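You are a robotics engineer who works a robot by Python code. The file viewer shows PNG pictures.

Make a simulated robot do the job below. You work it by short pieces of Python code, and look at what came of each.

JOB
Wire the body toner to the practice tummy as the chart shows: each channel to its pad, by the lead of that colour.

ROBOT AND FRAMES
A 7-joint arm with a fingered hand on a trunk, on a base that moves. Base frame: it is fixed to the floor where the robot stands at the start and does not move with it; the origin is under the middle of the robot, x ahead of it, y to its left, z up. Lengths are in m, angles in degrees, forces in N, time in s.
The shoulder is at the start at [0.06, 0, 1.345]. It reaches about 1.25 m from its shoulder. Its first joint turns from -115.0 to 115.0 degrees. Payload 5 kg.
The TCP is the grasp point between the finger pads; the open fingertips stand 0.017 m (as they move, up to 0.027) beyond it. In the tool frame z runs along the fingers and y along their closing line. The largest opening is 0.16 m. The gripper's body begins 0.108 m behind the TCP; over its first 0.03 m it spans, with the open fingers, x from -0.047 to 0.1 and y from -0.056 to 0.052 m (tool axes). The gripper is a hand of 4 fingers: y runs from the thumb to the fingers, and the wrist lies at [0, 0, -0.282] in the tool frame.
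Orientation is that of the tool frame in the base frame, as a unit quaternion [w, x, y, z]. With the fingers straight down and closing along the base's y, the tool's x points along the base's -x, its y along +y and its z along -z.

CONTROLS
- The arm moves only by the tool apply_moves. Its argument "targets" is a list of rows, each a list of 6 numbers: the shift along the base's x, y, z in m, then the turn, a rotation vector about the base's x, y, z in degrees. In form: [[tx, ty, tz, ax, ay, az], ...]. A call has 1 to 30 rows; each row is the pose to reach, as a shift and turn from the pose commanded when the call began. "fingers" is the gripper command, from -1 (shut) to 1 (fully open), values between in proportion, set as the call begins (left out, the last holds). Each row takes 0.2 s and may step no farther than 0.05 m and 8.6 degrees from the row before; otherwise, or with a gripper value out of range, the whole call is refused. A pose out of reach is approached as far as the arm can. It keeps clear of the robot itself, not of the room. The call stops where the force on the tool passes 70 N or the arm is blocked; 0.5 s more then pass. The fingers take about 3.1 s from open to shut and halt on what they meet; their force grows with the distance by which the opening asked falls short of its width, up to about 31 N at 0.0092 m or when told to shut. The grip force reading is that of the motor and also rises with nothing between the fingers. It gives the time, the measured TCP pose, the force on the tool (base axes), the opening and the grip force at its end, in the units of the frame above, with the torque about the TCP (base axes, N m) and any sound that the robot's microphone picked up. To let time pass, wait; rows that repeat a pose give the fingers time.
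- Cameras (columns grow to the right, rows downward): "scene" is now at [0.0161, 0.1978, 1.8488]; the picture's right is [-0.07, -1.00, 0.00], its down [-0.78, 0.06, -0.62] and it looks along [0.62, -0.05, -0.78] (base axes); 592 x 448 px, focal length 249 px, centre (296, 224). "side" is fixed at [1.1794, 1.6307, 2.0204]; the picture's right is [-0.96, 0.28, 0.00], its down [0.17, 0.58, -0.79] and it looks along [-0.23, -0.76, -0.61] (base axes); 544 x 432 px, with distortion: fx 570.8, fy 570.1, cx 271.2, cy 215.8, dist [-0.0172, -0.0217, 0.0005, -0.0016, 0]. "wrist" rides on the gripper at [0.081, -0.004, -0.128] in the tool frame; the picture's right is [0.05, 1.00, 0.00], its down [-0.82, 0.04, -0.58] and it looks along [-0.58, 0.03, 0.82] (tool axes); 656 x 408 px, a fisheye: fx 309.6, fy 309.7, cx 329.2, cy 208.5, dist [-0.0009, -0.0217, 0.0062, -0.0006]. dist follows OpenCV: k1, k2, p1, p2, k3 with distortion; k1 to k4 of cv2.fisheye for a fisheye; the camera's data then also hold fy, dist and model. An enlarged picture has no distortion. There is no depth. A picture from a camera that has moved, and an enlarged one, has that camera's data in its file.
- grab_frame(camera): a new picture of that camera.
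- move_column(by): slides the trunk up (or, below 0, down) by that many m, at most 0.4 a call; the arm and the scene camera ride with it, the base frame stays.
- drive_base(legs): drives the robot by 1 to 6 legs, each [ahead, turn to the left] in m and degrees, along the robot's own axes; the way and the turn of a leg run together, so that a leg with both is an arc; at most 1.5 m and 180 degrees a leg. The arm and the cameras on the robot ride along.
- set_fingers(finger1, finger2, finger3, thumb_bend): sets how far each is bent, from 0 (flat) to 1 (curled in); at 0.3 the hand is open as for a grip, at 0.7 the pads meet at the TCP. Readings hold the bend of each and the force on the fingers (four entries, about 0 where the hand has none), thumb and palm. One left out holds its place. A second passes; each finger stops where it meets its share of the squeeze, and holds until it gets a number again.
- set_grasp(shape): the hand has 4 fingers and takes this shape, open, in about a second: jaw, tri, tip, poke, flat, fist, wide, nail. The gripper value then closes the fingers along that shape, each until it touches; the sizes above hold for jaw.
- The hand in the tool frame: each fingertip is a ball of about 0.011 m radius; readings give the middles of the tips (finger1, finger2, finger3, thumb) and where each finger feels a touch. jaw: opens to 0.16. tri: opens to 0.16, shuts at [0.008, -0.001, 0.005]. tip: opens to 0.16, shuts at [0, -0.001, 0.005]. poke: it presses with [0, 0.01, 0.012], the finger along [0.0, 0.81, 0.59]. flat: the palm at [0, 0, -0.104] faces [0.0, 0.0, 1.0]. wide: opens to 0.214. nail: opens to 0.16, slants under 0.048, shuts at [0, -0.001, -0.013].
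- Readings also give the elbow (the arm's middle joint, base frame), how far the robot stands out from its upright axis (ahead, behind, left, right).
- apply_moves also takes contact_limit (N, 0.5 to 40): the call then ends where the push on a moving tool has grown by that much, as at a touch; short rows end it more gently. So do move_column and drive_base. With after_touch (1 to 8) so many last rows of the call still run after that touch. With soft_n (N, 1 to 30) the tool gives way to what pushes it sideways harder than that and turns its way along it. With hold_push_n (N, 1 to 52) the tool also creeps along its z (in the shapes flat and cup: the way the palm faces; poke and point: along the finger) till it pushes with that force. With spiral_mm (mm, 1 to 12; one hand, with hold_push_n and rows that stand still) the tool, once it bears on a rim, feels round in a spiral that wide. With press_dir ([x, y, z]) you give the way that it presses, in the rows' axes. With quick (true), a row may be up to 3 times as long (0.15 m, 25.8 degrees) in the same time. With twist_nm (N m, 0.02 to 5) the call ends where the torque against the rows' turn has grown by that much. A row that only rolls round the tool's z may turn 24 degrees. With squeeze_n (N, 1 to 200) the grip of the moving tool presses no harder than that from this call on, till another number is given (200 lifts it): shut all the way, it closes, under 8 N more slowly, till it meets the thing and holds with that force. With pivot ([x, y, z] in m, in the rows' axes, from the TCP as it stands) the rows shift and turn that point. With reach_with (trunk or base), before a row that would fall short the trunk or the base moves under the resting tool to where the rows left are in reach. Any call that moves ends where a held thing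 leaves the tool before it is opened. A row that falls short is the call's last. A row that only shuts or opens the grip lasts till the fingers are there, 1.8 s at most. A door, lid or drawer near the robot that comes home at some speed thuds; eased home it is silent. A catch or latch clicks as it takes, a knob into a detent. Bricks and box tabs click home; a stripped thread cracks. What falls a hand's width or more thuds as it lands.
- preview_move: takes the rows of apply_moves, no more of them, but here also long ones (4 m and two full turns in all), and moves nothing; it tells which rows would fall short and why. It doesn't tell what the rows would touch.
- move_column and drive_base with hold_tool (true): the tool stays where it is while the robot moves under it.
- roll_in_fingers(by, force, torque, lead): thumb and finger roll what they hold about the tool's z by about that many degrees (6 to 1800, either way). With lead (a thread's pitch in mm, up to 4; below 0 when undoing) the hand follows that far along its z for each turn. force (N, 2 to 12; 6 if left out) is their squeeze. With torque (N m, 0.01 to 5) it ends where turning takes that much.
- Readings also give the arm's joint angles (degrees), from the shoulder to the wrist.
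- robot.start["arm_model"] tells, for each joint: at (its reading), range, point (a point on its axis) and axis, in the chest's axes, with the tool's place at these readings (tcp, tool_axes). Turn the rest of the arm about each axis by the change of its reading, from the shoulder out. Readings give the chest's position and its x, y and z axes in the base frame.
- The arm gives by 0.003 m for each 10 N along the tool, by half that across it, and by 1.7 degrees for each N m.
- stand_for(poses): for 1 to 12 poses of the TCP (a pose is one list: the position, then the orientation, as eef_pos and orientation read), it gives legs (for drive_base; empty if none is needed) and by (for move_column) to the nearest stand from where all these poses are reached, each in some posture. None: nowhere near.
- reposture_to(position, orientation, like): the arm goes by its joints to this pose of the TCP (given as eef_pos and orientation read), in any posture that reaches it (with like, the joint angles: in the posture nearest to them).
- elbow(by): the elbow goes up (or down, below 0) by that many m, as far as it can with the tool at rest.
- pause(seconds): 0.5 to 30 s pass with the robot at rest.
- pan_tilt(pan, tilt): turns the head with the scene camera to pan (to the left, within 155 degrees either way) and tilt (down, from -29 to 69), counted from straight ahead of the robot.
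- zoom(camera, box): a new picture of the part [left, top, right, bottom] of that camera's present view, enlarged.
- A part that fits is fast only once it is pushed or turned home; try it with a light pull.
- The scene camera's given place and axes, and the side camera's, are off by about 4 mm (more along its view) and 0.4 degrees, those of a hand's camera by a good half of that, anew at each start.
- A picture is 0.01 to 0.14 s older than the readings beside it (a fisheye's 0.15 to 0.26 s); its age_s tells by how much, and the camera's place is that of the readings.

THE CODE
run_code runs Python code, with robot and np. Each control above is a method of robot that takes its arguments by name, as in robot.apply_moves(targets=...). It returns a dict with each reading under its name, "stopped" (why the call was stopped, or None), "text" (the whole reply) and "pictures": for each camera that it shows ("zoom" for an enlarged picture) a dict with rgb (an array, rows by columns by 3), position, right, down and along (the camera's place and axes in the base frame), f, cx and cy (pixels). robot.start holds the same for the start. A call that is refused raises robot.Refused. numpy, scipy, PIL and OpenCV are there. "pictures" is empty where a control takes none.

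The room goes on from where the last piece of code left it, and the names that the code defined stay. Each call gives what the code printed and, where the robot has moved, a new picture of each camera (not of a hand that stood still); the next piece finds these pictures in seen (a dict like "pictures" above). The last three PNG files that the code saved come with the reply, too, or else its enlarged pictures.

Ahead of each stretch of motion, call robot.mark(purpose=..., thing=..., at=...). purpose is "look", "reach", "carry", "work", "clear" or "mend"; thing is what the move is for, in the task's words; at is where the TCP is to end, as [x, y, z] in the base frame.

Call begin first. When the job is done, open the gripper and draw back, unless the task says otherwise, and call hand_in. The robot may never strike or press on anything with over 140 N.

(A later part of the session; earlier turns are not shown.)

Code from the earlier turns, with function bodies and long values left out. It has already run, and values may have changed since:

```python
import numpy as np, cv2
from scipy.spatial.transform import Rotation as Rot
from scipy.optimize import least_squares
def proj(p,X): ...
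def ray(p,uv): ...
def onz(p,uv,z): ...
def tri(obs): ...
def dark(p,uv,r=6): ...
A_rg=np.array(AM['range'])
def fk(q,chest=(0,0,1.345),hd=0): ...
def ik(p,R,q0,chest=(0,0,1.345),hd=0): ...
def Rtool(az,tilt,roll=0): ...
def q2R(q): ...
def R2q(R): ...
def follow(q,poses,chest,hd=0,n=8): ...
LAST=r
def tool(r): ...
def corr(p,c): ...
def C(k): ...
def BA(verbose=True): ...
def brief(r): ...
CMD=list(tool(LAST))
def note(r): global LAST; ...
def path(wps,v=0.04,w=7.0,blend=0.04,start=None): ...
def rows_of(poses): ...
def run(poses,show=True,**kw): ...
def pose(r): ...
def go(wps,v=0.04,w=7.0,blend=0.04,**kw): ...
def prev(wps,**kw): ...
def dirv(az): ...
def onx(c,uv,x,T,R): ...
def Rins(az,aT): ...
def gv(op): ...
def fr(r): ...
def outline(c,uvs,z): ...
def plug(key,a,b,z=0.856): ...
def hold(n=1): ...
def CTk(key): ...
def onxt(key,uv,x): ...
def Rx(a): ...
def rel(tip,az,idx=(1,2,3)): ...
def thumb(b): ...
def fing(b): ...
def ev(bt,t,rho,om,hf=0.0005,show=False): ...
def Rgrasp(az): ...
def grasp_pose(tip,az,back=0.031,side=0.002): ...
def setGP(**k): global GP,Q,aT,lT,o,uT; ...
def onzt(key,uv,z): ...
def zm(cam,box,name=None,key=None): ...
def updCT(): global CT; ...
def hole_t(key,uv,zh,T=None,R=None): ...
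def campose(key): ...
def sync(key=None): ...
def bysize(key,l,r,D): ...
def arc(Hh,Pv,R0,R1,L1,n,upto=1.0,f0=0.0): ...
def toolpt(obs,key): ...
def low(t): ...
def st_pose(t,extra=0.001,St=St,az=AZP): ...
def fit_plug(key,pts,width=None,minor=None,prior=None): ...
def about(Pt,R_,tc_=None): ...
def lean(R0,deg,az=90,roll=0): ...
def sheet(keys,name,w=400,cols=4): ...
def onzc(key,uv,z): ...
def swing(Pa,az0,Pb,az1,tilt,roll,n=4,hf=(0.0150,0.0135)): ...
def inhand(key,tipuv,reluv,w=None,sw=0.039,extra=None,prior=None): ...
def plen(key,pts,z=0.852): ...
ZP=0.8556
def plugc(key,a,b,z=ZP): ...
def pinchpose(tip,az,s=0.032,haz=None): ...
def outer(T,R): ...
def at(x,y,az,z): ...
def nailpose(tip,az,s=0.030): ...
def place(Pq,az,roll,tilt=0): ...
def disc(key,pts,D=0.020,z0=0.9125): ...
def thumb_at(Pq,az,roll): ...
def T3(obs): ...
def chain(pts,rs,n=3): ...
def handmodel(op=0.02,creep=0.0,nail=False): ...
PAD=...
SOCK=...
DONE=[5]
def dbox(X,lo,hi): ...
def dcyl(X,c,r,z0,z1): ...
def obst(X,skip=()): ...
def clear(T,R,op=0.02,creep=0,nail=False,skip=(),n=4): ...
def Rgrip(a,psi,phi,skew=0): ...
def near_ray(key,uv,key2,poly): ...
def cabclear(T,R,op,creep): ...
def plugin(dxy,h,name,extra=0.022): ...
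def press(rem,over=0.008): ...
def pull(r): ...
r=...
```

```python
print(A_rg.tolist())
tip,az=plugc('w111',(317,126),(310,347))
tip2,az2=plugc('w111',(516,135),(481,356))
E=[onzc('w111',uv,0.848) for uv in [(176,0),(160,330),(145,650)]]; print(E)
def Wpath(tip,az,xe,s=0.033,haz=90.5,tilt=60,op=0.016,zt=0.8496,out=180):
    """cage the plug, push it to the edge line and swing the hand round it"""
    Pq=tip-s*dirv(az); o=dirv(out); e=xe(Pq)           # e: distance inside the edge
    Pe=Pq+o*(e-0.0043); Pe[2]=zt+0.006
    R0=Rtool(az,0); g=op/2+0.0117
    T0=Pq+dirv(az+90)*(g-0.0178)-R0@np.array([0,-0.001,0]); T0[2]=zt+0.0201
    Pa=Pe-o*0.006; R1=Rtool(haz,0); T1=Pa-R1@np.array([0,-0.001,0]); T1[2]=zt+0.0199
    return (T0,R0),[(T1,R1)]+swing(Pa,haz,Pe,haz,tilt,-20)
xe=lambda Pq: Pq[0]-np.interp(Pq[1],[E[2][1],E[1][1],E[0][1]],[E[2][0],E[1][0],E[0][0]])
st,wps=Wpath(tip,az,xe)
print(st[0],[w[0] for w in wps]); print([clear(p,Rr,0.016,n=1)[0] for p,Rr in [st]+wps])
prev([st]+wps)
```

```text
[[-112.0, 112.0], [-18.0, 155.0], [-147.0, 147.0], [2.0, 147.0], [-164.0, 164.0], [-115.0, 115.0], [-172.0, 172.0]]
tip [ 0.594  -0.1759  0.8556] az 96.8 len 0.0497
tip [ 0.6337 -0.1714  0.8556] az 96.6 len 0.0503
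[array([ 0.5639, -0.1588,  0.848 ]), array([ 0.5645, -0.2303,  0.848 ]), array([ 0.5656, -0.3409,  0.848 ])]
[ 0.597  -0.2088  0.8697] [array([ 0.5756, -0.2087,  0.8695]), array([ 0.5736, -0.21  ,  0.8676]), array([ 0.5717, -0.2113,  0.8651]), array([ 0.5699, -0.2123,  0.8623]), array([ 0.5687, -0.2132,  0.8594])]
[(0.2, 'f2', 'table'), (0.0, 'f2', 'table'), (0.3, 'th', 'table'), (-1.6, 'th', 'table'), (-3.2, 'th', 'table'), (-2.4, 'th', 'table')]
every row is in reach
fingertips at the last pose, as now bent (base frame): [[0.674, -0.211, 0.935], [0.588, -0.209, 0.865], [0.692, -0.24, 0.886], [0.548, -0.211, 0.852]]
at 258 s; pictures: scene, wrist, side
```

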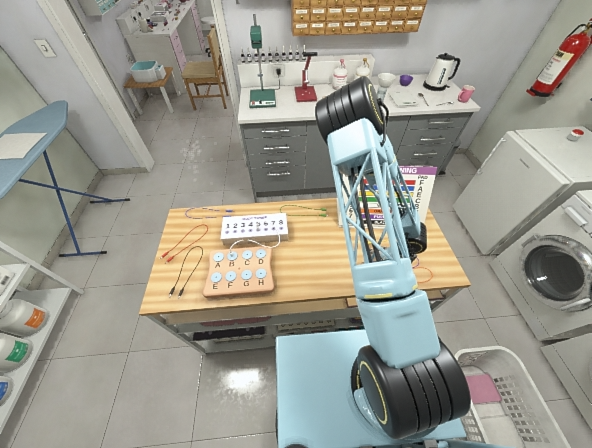

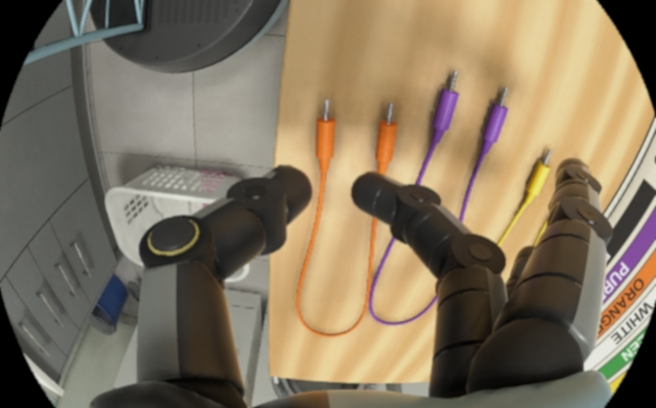

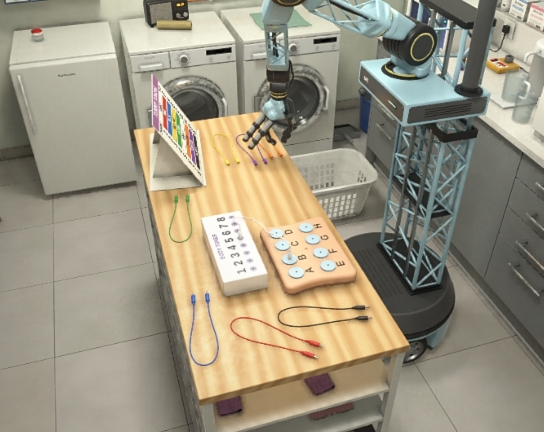

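```python
T0,R0=st
r=run([(T0+[0,0,d],R0) for d in (0.040,0.030,0.020)],show=False,fingers=gv(0.016))
r=run([(T0+[0,0,d],R0) for d in (0.014,0.009,0.005,0.002,0.0)],contact_limit=2); fr(r)
zm('wrist',[270,110,390,230],'a.png','w112')
if not r['stopped']:
    robot.mark(purpose='carry',thing='orange lead plug to the table edge',at=[float(x) for x in wps[-1][0]])
    r=go(wps,v=0.007,w=5,blend=0.002); fr(r)
    zm('wrist',[270,110,390,240],'b.png','w113')
```

```text
t 260.6 stop: None | pos [0.5971, -0.2095, 0.8717] F [0.5, -0.4, -0.2]  Tq [-0.02, -0.01, 0.0]
   bend [0.03, 0.66, 0.01, 0.65] ff [0.1, 0.0, 0.1, 0.1, 0.0, 0.0] q [-8.2, 63.1, -38.5, 131.6, 102.4, 34.5, -123.5]
   > joints allow a turn about the tool's z of: [360.0, -50.0]
260.6 tip op 0.0167 bend [0.03, 0.66, 0.01, 0.65] tips [[0.0303, 0.122, -0.0124], [0.0001, 0.0179, 0.0057], [-0.0306, 0.1254, -0.0149], [-0.0006, -0.0215, 0.0032]] ff [0.1, 0.0, 0.1, 0.1, 0.0, 0.0]
t 264.7 stop: None | pos [0.5683, -0.2142, 0.8605] F [0.2, -0.3, 0.0]  Tq [0.01, -0.01, 0.0]
   bend [0.03, 0.66, 0.01, 0.65] ff [0.1, 0.0, 0.0, 0.0, 0.0, 0.0] q [30.2, 78.9, -28.8, 105.2, 67.2, 86.8, -127.1]
   > joints allow a turn about the tool's z of: [300.0, -120.0]
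264.7 tip op 0.0169 bend [0.03, 0.66, 0.01, 0.65] tips [[0.0303, 0.122, -0.0124], [0.0001, 0.0179, 0.0057], [-0.0306, 0.1254, -0.0149], [-0.0006, -0.0215, 0.0032]] ff [0.1, 0.0, 0.0, 0.0, 0.0, 0.0]
at 265 s; pictures: scene, wrist, side, a.png, b.png
```

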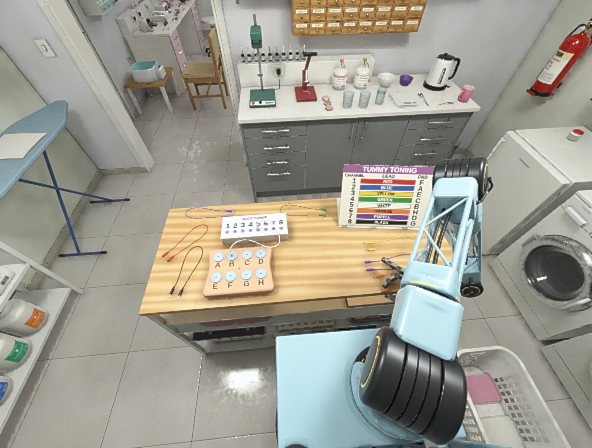

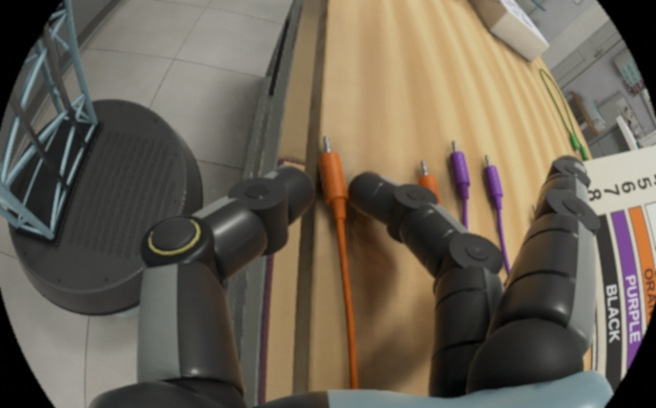

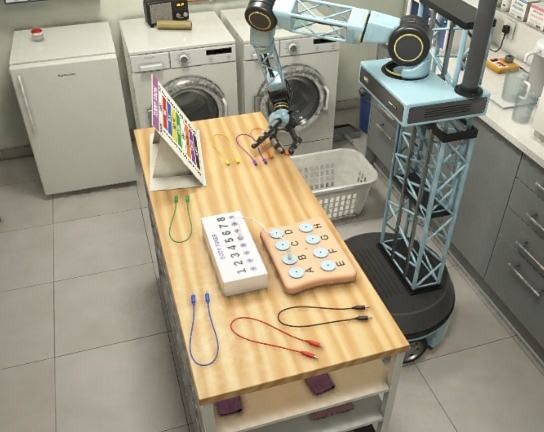

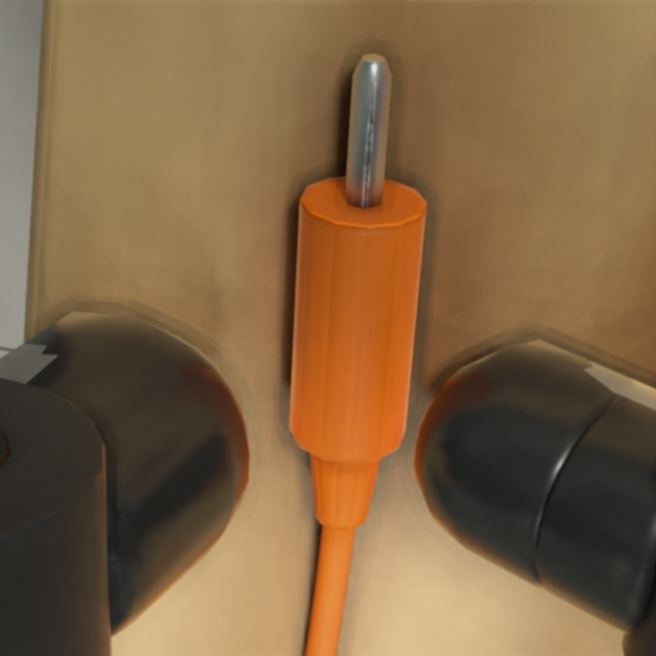

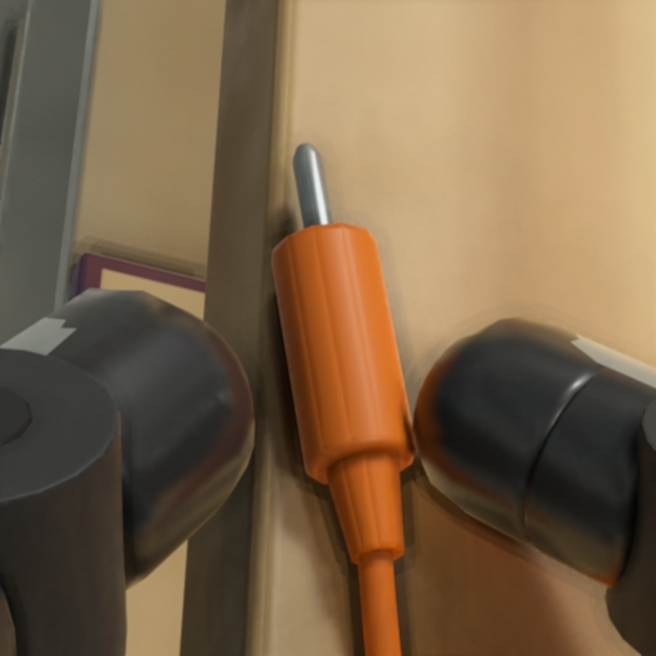

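```python
tT,aT=inhand('w113',(306,143),(381,551),w=111)
T,R=CMD; print(T+R@tT,R@aT)
t_,az_=plugc('w113',(306,143),(381,551))
for uv in [(282,0),(268,200),(250,600)]: print('edge',onzc('w113',uv,0.848))
```

```text
tip [ 0.0161 -0.0041  0.0376] phi 35.2 skew -11.0 res [ 0.  0.  0.  0. -0.]
s 35.7  off: y 3.8, toward the camera side -5.4 mm
[ 0.5662 -0.1726  0.8535] [-0.2188  0.9756  0.0183]
tip [ 0.5654 -0.1744  0.8556] az 102.1 len 0.0495
edge [ 0.5641 -0.1471  0.848 ]
edge [ 0.5638 -0.1777  0.848 ]
edge [ 0.5645 -0.2276  0.848 ]
at 265 s; pictures: none, as the robot has not moved
```

```python
T,R=CMD[0].copy(),CMD[1].copy()
T3_=T+[0.0,0.002,-0.002]
robot.mark(purpose='reach',thing='orange lead plug',at=[float(x) for x in T3_])
r=run([(T3_,R)],show=False)
r=run([(T3_,R)],fingers=-1,squeeze_n=14); fr(r)
zm('wrist',[270,110,390,240],'a.png','w114')
```

```text
t 266.6 stop: None | pos [0.5677, -0.2119, 0.8599] F [-0.9, -1.1, 2.5] [0.23, -0.17, 1.14] Tq [0.01, -0.03, -0.04]
   bend [0.14, 0.69, 0.12, 0.67] ff [0.0, 10.9, 0.0, 0.0, 9.0, 0.0] q [30.1, 78.9, -28.6, 105.5, 67.5, 86.6, -127.3]
   > touch: [-, [-0.0023, 0.006, 0.0084], -, [0.0003, -0.0072, 0.0044]]
   > joints allow a turn about the tool's z of: [300.0, -130.0]
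266.6 tip op 0.0087 bend [0.14, 0.69, 0.12, 0.67] tips [[0.0302, 0.1098, -0.0033], [0.0002, 0.0133, 0.0059], [-0.03, 0.112, -0.0055], [-0.0002, -0.0168, 0.0044]] ff [0.0, 10.9, 0.0, 0.0, 9.0, 0.0]
at 267 s; pictures: scene, wrist, side, a.png
```

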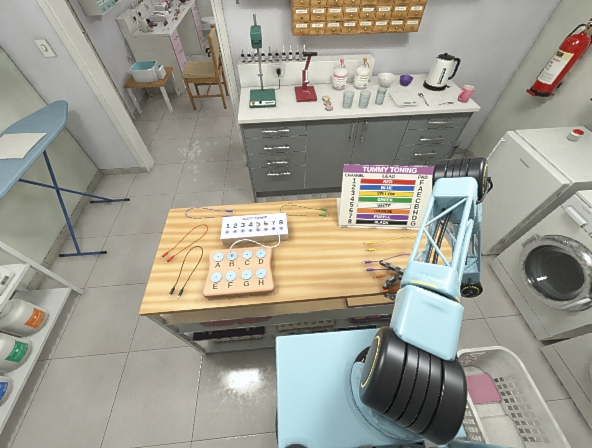

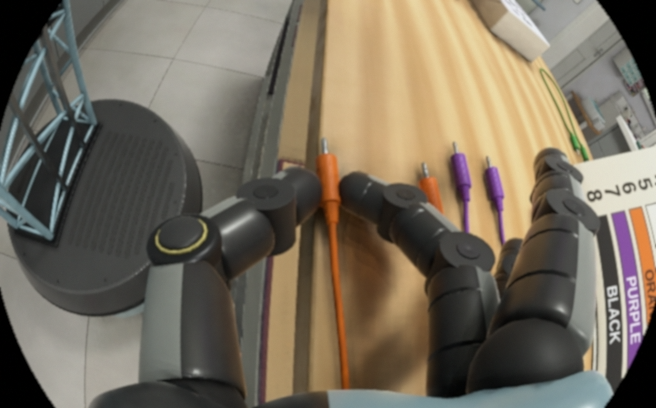

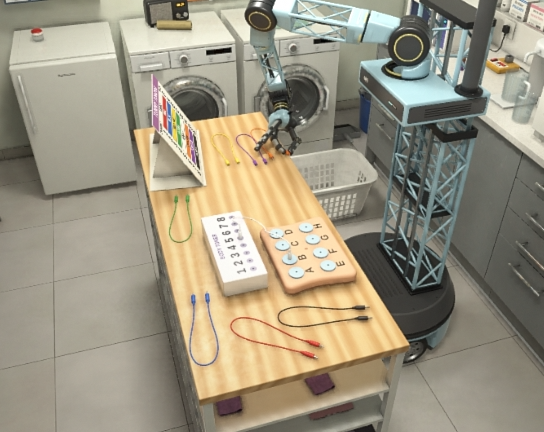

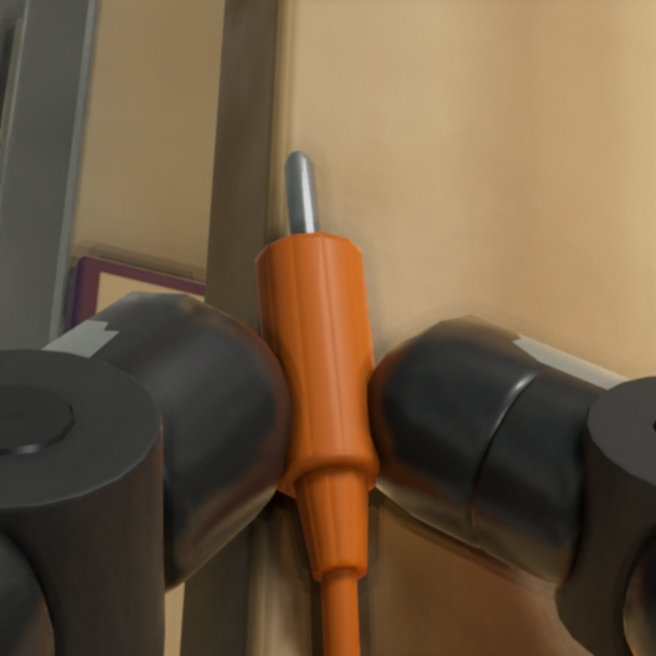

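```python
tT,aT=inhand('w114',(299,151),(340,571),w=110,sw=0.016)
def hole(k): return np.r_[PAD[k],0.8965] if k in PAD else np.r_[SOCK[k],0.9132]
def above(k,az,tT,aT,h=0.016):
    R=Rins(az,aT); return hole(k)+[0,0,h]-R@tT,R
def survey(k,tT,aT,azs=range(45,346,15)):
    for az in azs:
        T,R=above(k,az,tT,aT,-0.0155); print(az,clear(T,R,0.008,1,n=3),clear(T,R,0.03,0,n=1))
survey('H',tT,aT,(60,75,90,105,120,135,150,180))
Ti,Ri=above('H',90,tT,aT)
T,R=CMD
wps=[(T+[0.002,0,0.04],R),(np.array([0.61,-0.21,1.10]),Rtool(90,55,-5)),(np.array([0.61,-0.19,1.36]),Rtool(90,55,0)),(np.array([0.51,-0.15,1.36]),Rtool(90,50,0)),(np.array([0.51,-0.02,1.14]),Rtool(90,35,0)),(np.array([0.52,0.15,1.06]),Rtool(90,10,0)),(Ti+[-0.02,-0.01,0.04],Ri),(Ti,Ri)]
prev(wps)
q=np.array(LAST['joint angles']); follow(q,[(i,p,Rr) for i,(p,Rr) in enumerate(wps)],LAST['chest position'])
```

```text
tip [ 0.0174 -0.0049  0.0321] phi 32.6 skew -6.7 res [ 0.  0.  0.  0. -0.]
s 32.2  off: y -0.1, toward the camera side 0.2 mm
60 [(-0.1, 'f1', 'pads'), (1.6, 'th', 'pads'), (4.9, 'f1', 'tummy')] [(3.0, 'th', 'pads')]
75 [(-0.1, 'f1', 'pads'), (1.6, 'th', 'pads'), (4.9, 'f1', 'tummy')] [(3.0, 'th', 'pads')]
90 [(1.6, 'th', 'pads'), (2.4, 'f1', 'pads'), (4.9, 'f1', 'tummy')] [(3.0, 'th', 'pads')]
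105 [(-0.1, 'f1', 'pads'), (1.6, 'th', 'pads'), (4.9, 'f1', 'tummy')] [(3.0, 'th', 'pads')]
120 [(1.6, 'th', 'pads'), (4.9, 'f1', 'tummy'), (5.5, 'f2', 'pads')] [(3.0, 'th', 'pads')]
135 [(1.6, 'th', 'pads'), (4.9, 'f1', 'tummy'), (5.5, 'f2', 'pads')] [(3.0, 'th', 'pads')]
150 [(1.6, 'th', 'pads'), (4.9, 'f1', 'tummy'), (5.5, 'f2', 'pads')] [(3.0, 'th', 'pads')]
180 [(1.6, 'th', 'pads'), (4.9, 'f1', 'tummy'), (5.5, 'f2', 'pads')] [(3.0, 'th', 'pads')]
would fall short: row 12, 13, 14, 15, 16, 17, 18 (row 12: joint 4 at its end (1 is at the shoulder); short by 0.067 m and 7.0 degrees; another posture of the arm reaches the last pose; with reach_with the robot looks for a place from which the rows are in reach)
fingertips at the last pose, as now bent (base frame): [[0.78, 0.345, 0.95], [0.685, 0.308, 0.948], [0.782, 0.295, 0.984], [0.655, 0.307, 0.946]]
0 [  29.   75.  -30.  109.   66.   87. -127.] err 0.0 elbow [ 0.64 -0.26  1.43]
1 [  15.   54.  -43.  116.   57.   93. -101.] err 0.0 elbow [ 0.61 -0.14  1.61]
2 [  3.  29. -55. 113.  44. 107. -76.] err 0.0 elbow [ 0.48 -0.05  1.77]
3 [ -5.  14. -62. 127.  34.  95. -74.] err 0.0 elbow [ 0.36 -0.03  1.82]
4 [ 62.  21.  33. 147.  31.  39. -57.] err 9.3 elbow [ 0.34 -0.18  1.79]
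5 [ 13.  28.  35. 147. -30.  12.  48.] err 27.3 elbow [ 0.48 -0.04  1.77]
6 [-43.  48.   7. 112. -44.  50.  84.] err 0.0 elbow [0.51 0.28 1.64]
7 [-43.  54.   6. 107. -44.  49.  84.] err 0.0 elbow [0.52 0.29 1.6 ]
at 267 s; pictures: scene, wrist, side
```

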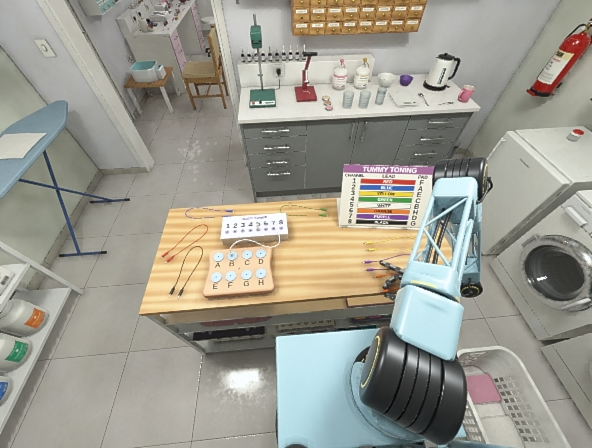

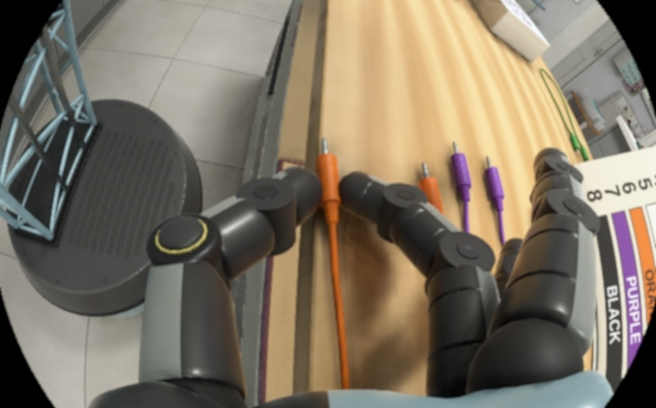

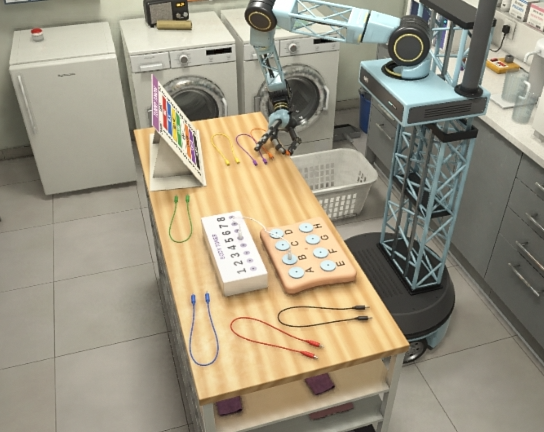

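```python
wps=[(T+[0.002,0,0.04],R),(np.array([0.61,-0.21,1.10]),Rtool(90,55,-5)),(np.array([0.61,-0.19,1.355]),Rtool(90,55,5)),(np.array([0.52,-0.15,1.355]),Rtool(90,50,18)),(np.array([0.515,-0.02,1.14]),Rtool(90,32,22)),(np.array([0.525,0.16,1.06]),Rtool(90,5,18)),(Ti+[-0.02,-0.01,0.04],Ri),(Ti,Ri)]
prev(wps)
q=np.array(LAST['joint angles']); follow(q,[(i,p,Rr) for i,(p,Rr) in enumerate(wps)],LAST['chest position'])
print(len(path(wps,v=0.035,w=6,blend=0.05)))
```

```text
every row is in reach
fingertips at the last pose, as now bent (base frame): [[0.78, 0.345, 0.95], [0.685, 0.308, 0.948], [0.782, 0.295, 0.984], [0.655, 0.307, 0.946]]
0 [  29.   75.  -30.  109.   66.   87. -127.] err 0.0 elbow [ 0.64 -0.26  1.43]
1 [  15.   54.  -43.  116.   57.   93. -101.] err 0.0 elbow [ 0.61 -0.14  1.61]
2 [  2.  31. -56. 112.  43. 108. -73.] err 0.0 elbow [ 0.49 -0.05  1.76]
3 [ -7.  23. -63. 122.  31. 103. -64.] err 0.0 elbow [ 0.44 -0.01  1.79]
4 [-23.  35. -53. 138.  46.  70. -63.] err 0.0 elbow [0.51 0.09 1.74]
5 [-61.  38. -48. 139.  55.  47. -33.] err 0.0 elbow [0.4  0.27 1.72]
6 [-93.  72. -60. 112.  40.  48.  13.] err 0.0 elbow [0.23 0.48 1.48]
7 [-90.  75. -57. 107.  42.  48.  14.] err 0.0 elbow [0.25 0.49 1.45]
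41
at 267 s; pictures: scene, wrist, side
```

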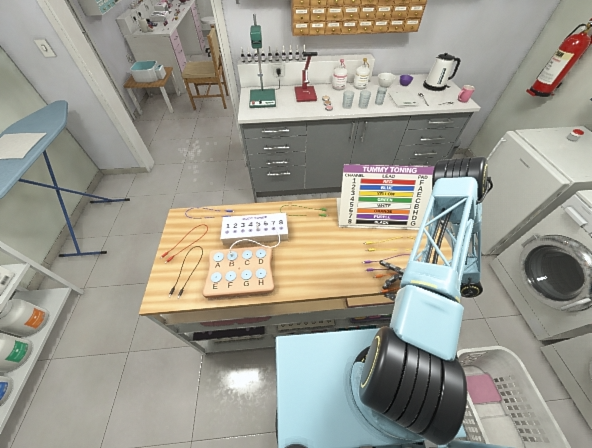

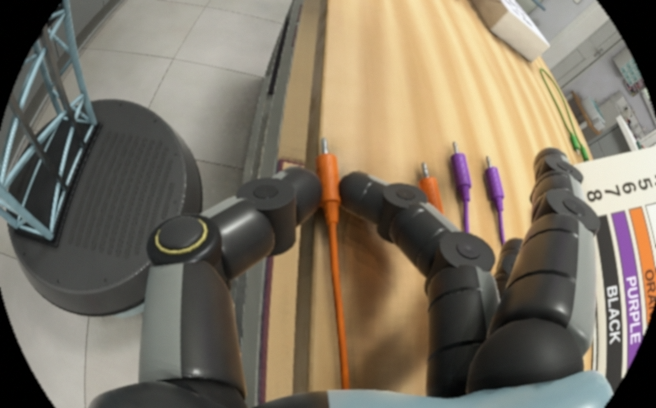

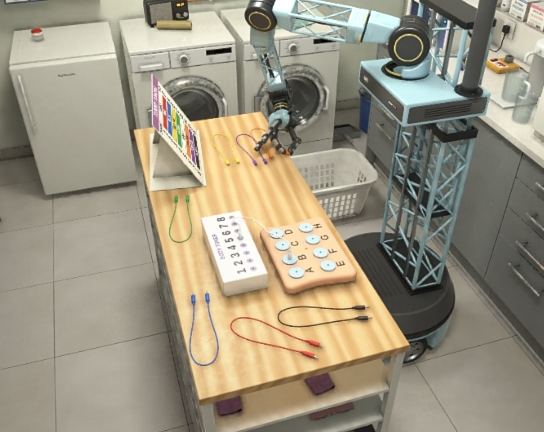

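```python
robot.mark(purpose='carry',thing='orange lead to pad H',at=[float(x) for x in Ti])
r=go(wps[:3],v=0.035,w=6,blend=0.04); fr(r)
zm('side',[190,0,370,190],'a.png','sd115')
```

```text
t 270.3 stop: None | pos [0.6109, -0.1907, 1.357] F [0.9, 0.5, -0.1]  Tq [0.03, 0.0, 0.0]
   bend [0.27, 0.69, 0.27, 0.67] ff [0.0, 6.7, 0.1, 0.0, 6.7, 0.1] q [5.0, 28.9, -51.5, 111.6, 41.2, 106.4, -71.1]
   > touch: [-, [-0.0004, 0.005, 0.0058], -, [0.0, -0.0074, 0.0047]]
   > joints allow a turn about the tool's z of: [250.0, -110.0]
270.3 tip op 0.0087 bend [0.27, 0.69, 0.27, 0.67] tips [[0.0298, 0.094, 0.0056], [0.0002, 0.0133, 0.0059], [-0.03, 0.094, 0.0047], [-0.0002, -0.0168, 0.0044]] ff [0.0, 6.7, 0.1, 0.0, 6.7, 0.1]
at 271 s; pictures: scene, wrist, side, a.png
```

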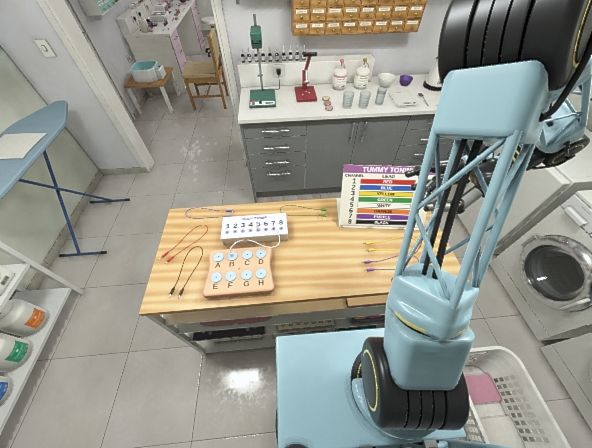

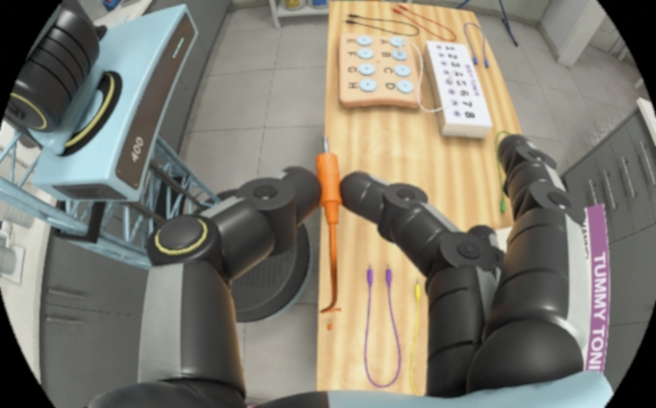

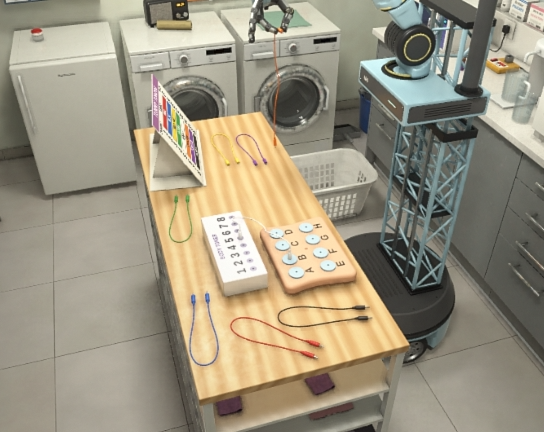

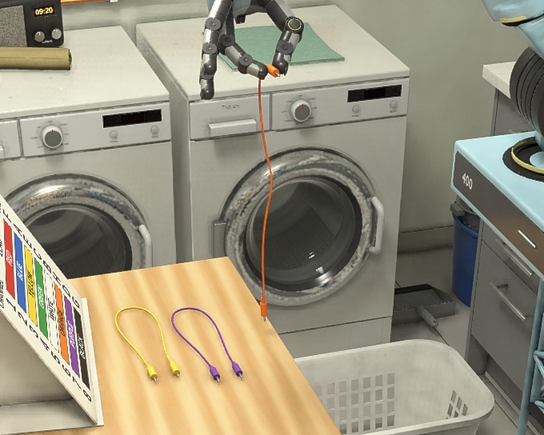

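```python
r=go(wps[3:],v=0.034,w=6,blend=0.05); fr(r)
zm('side',[250,170,400,330],'a.png','sd116')
zm('wrist',[270,80,390,240],'b.png','w116')
```

```text
t 281.2 stop: None | pos [0.6722, 0.3088, 0.9494] F [0.3, 1.0, 0.1]  Tq [0.05, 0.01, -0.04]
   bend [0.27, 0.68, 0.27, 0.67] ff [0.1, 5.4, 0.1, 0.0, 5.5, 0.1] q [-88.2, 72.2, -53.7, 107.4, 36.3, 45.1, 18.0]
   > touch: [-, [-0.0009, 0.0057, 0.0055], -, [0.0003, -0.0057, 0.0048]]
   > joints allow a turn about the tool's z of: [170.0, -270.0]
281.2 tip op 0.0082 bend [0.27, 0.68, 0.27, 0.67] tips [[0.0298, 0.094, 0.0056], [-0.0001, 0.0136, 0.0062], [-0.03, 0.094, 0.0047], [-0.0001, -0.0162, 0.0032]] ff [0.1, 5.4, 0.1, 0.0, 5.5, 0.1]
at 282 s; pictures: scene, wrist, side, a.png, b.png
```

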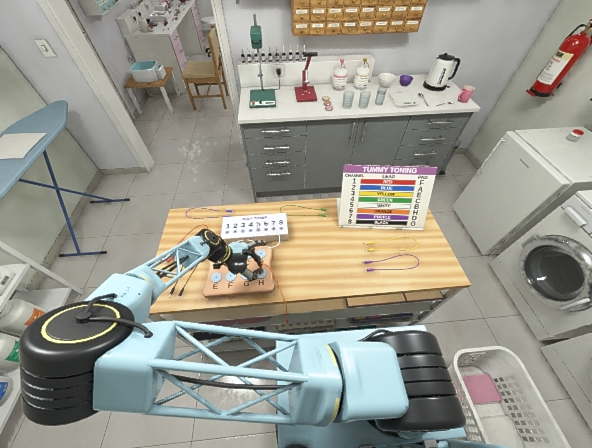

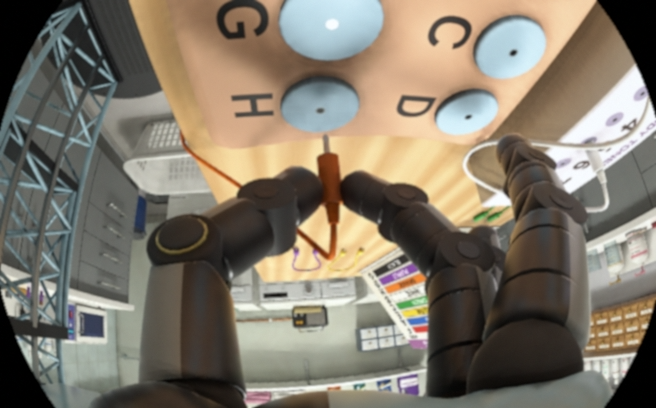

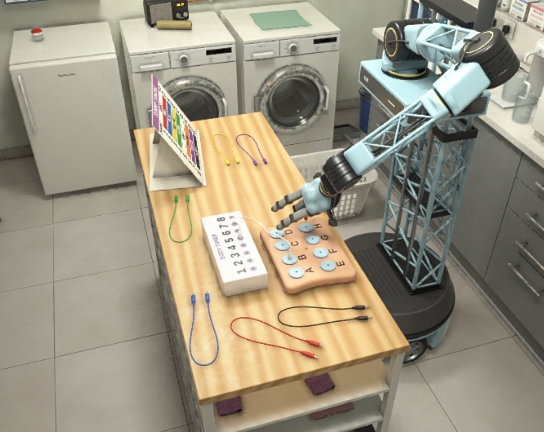

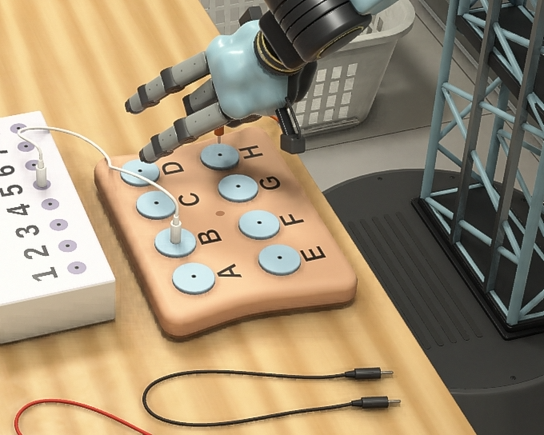

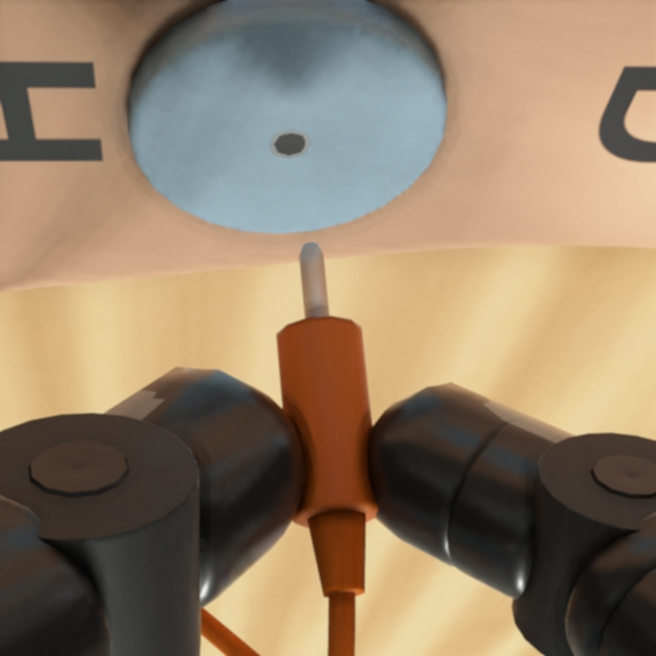

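```python
zm('wrist',[275,70,370,165],'a.png','w117')
zm('side',[293,208,323,238],'b.png','sd117')
zm('scene',[240,255,300,315],'c.png','sc117')
tT,aT=inhand('w116',(310,243),(343,588),w=85,sw=0.016)
```

```text
tip [ 0.0181 -0.0042  0.0347] phi 42.8 skew -7.3 res [ 0.  0.  0.  0. -0.]
s 34.1  off: y 1.1, toward the camera side -6.7 mm
at 284 s; pictures: a.png, b.png, c.png
```

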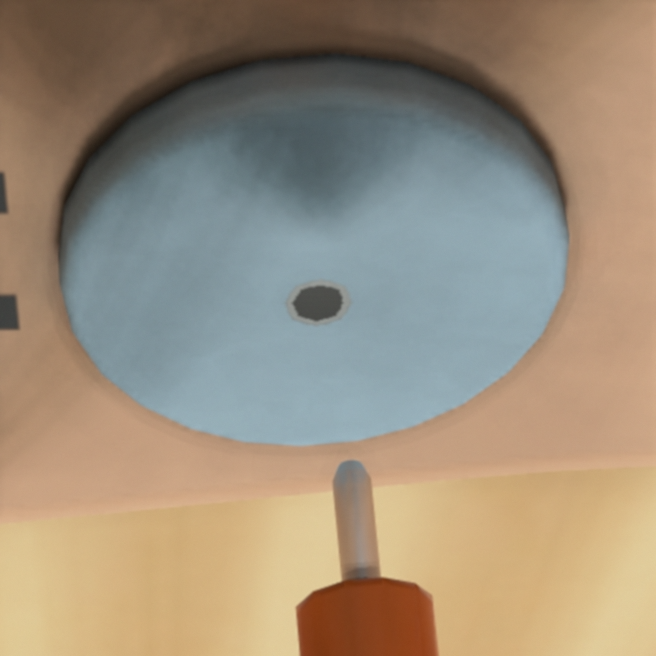

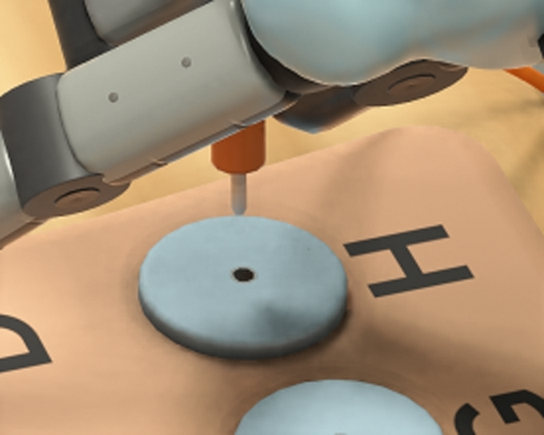

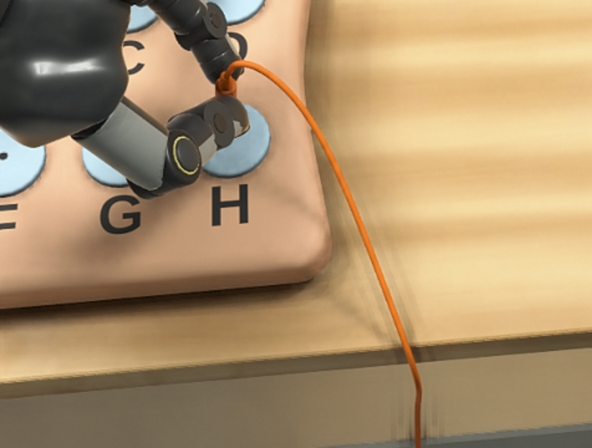

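```python
def gripline():
    f,t=np.array(LAST['fingertips'][1]),np.array(LAST['fingertips'][3]); a_,b_=LAST['touch'][1],LAST['touch'][3]
    m=(f+t)/2; c=(np.array(a_)+np.array(b_))/2; X=m+1.5*(c-m); X[1]=c[1]; return X
def held(key,tipuv,reluv,w=None,sw=0.016):
    c=CTk(key); G=gripline()
    def ax(x): return np.array([np.sin(x[3])*np.cos(x[4]),np.sin(x[4]),np.cos(x[3])*np.cos(x[4])])
    def f(x):
        a=ax(x); res=[(proj(c,x[:3])[0]-tipuv)/1.0,(proj(c,x[:3]-0.05*a)[0]-reluv)/1.5]
        d=G-x[:3]; d=d-a*(d@a); n=np.array([a[2],0,-a[0]]); res.append([d@n/0.0009])
        if w:
            X=x[:3]-sw*a; v=X-c['position']; y=np.cross(a,v); y/=np.linalg.norm(y)
            res.append([(np.linalg.norm(proj(c,X+0.00592*y)[0]-proj(c,X-0.00592*y)[0])/w-1)/0.015])
        return np.concatenate(res)
    s=least_squares(f,[0.02,-0.003,0.032,0.6,0],x_scale=[1e-3]*3+[.03,.03]); a=ax(s.x)
    print('tip',s.x[:3],'phi %.1f skew %.1f s %.1f'%(*np.degrees(s.x[3:]),(s.x[:3]-G)@a*1e3),'res',np.round(s.fun[4:],1),'G',G)
    return s.x[:3],a
tT,aT=held('w116',(310,245),(343,588),w=85.5)
def padpos(key,huv,l,r):
    """hole in the CMD frame: depth from the pad's width"""
    T,R=CMD; X=bysize(key,l,r,0.0456); o,d=ray(CTk(key),huv); return T+R@(o+d*np.linalg.norm(X-o))
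T,R=CMD
print('tip',T+R@tT,'axis',R@aT); print('hole plane',onzc('w117',(318,303),0.8965),'size',padpos('w117',(318,303),(59,258),(568,240)))
Ht=T3([('w117',(318,303)),('sd117',(243,274))]); Tt=T3([('w117',(349,465)),('sd117',(239,213))]); print(Tt-Ht)
```

```text
tip [ 0.019  -0.0042  0.0319] phi 36.7 skew -6.9 s 33.1 res [0.3 1.1] G [-0.0004  0.      0.0054]
tip [0.6719 0.3096 0.9119] axis [-0.0084  0.07   -0.9975]
hole plane [0.67   0.3123 0.8965] size [0.6704 0.3098 0.8944]
[0.6719 0.3097 0.8978] [0.0002 0.0002]
[0.6732 0.3091 0.9146] [0.0002 0.0002]
[ 0.0014 -0.0006  0.0168]
at 284 s; pictures: none, as the robot has not moved
```

```python
def lineup(off,tT,aT,h=0.0025,frac=0.8):
    T,R=CMD[0].copy(),CMD[1].copy(); tw=T+R@tT; aw=R@aT
    rv=np.cross(aw,[0,0,-1.]); R2=Rot.from_rotvec(rv*frac).as_matrix()@R
    return go([(tw-np.array(off)+[0,0,h]-R2@tT,R2)],v=0.006,w=2,squeeze_n=24)
r=lineup([0.0015,-0.0008,0.0166],tT,aT); fr(r)
zm('wrist',[295,100,360,165],'a.png','w118')
zm('side',[296,214,320,238],'b.png','sd118')
```

```text
t 284.7 stop: None | pos [0.6703, 0.3121, 0.9373] F [-0.4, -0.1, -0.6]  Tq [0.01, 0.01, -0.02]
   bend [0.27, 0.69, 0.27, 0.67] ff [0.0, 9.0, 0.0, 0.0, 8.9, 0.0] q [-89.1, 75.4, -53.8, 104.9, 35.0, 47.5, 20.9]
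   > touch: [-, [-0.001, 0.0064, 0.0056], -, [0.0, -0.0054, 0.005]]
   > joints allow a turn about the tool's z of: [160.0, -270.0]
284.7 tip op 0.0079 bend [0.27, 0.69, 0.27, 0.67] tips [[0.0298, 0.0949, 0.004], [0.0004, 0.0134, 0.0058], [-0.0299, 0.0952, 0.0038], [-0.0001, -0.0162, 0.0032]] ff [0.0, 9.0, 0.0, 0.0, 8.9, 0.0]
at 286 s; pictures: scene, wrist, side, a.png, b.png
```

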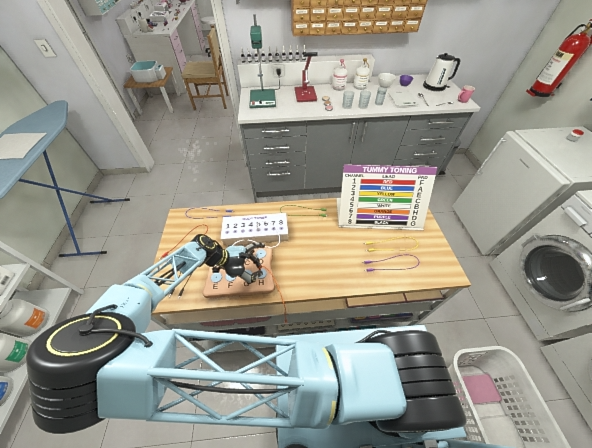

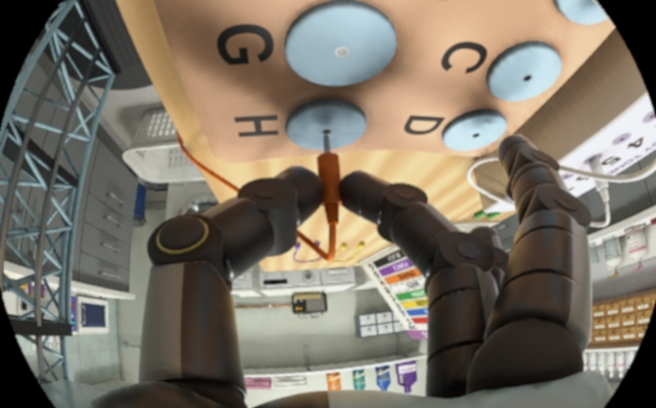

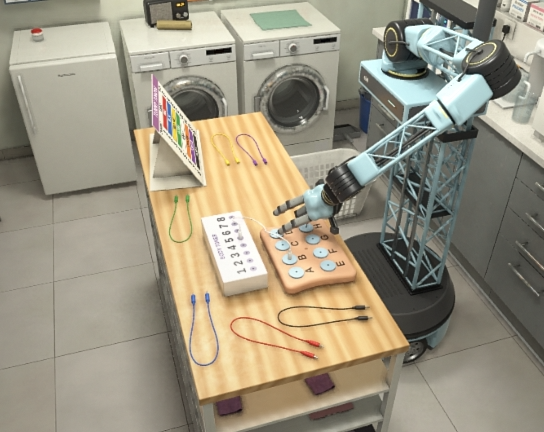

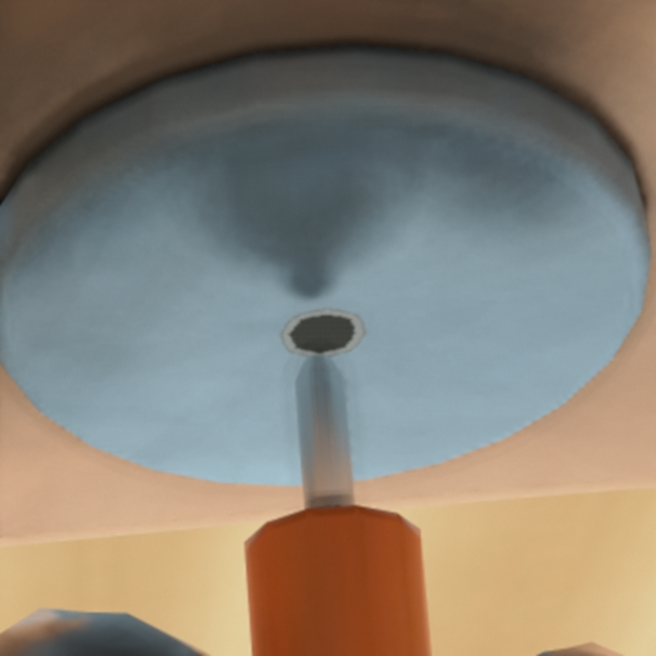

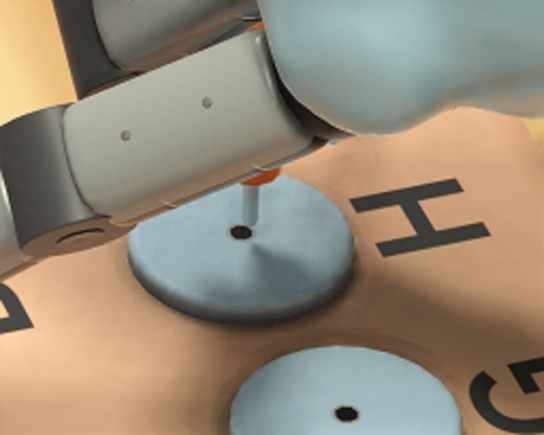

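```python
def enter(dxy,h,name):
    T,R=CMD[0].copy()+np.r_[dxy,0],CMD[1].copy()
    robot.mark(purpose='work',thing=name,at=[float(x) for x in T-[0,0,h+0.015]])
    ds=[h*0.3,h*0.8,h+0.0015,h+0.004]
    r=run([(T-[0,0,d],R) for d in ds],contact_limit=3.0,squeeze_n=24)
    dep=T[2]-CMD[0][2]-h; print('depth %.1f mm'%(dep*1e3),r['finger forces'])
    return r,dep
r,dep=enter([0.0009,-0.0010],0.0027,'orange lead plug into pad H')
zm('wrist',[295,105,360,170],'a.png','w119')
if not r['stopped'] and r['wrist_force'][2]<1.5:
    r=press(0.014-dep)
    zm('wrist',[295,115,360,180],'b.png','w120')
```

```text
t 287.8 stop: None | pos [0.671, 0.313, 0.9307] F [0.0, 0.3, 0.0]  Tq [0.0, 0.02, 0.01]
   bend [0.27, 0.69, 0.27, 0.67] ff [0.1, 9.1, 0.1, 0.1, 9.0, 0.1] q [-88.8, 75.8, -53.4, 104.8, 35.2, 47.0, 21.0]
   > touch: [-, [-0.0018, 0.0061, 0.0058], -, [0.0, -0.0061, 0.0054]]
   > joints allow a turn about the tool's z of: [160.0, -270.0]
depth 4.0 mm [0.1, 9.1, 0.1, 0.1, 9.0, 0.1]
t 289.4 stop: None | pos [0.6708, 0.3108, 0.9172] F [-2.2, 0.6, 14.7]  Tq [-0.02, 0.04, -0.02]
   bend [0.27, 0.69, 0.27, 0.68] ff [0.1, 22.6, 0.1, 0.0, 24.6, 0.1] q [-88.3, 76.8, -52.5, 103.9, 35.4, 46.5, 21.6]
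   > touch: [-, [-0.0015, 0.0066, 0.0059], -, [-0.0001, -0.0057, 0.0038]]
   > joints allow a turn about the tool's z of: [150.0, -270.0]
   > heard: snap
289.4 tip op 0.0085 bend [0.27, 0.69, 0.27, 0.68] tips [[0.0298, 0.0948, 0.0041], [0.0004, 0.0134, 0.0058], [-0.0299, 0.0952, 0.0038], [0.0002, -0.0145, 0.0025]] ff [0.1, 22.6, 0.1, 0.0, 24.6, 0.1]
at 289 s; pictures: scene, wrist, side, a.png, b.png
```

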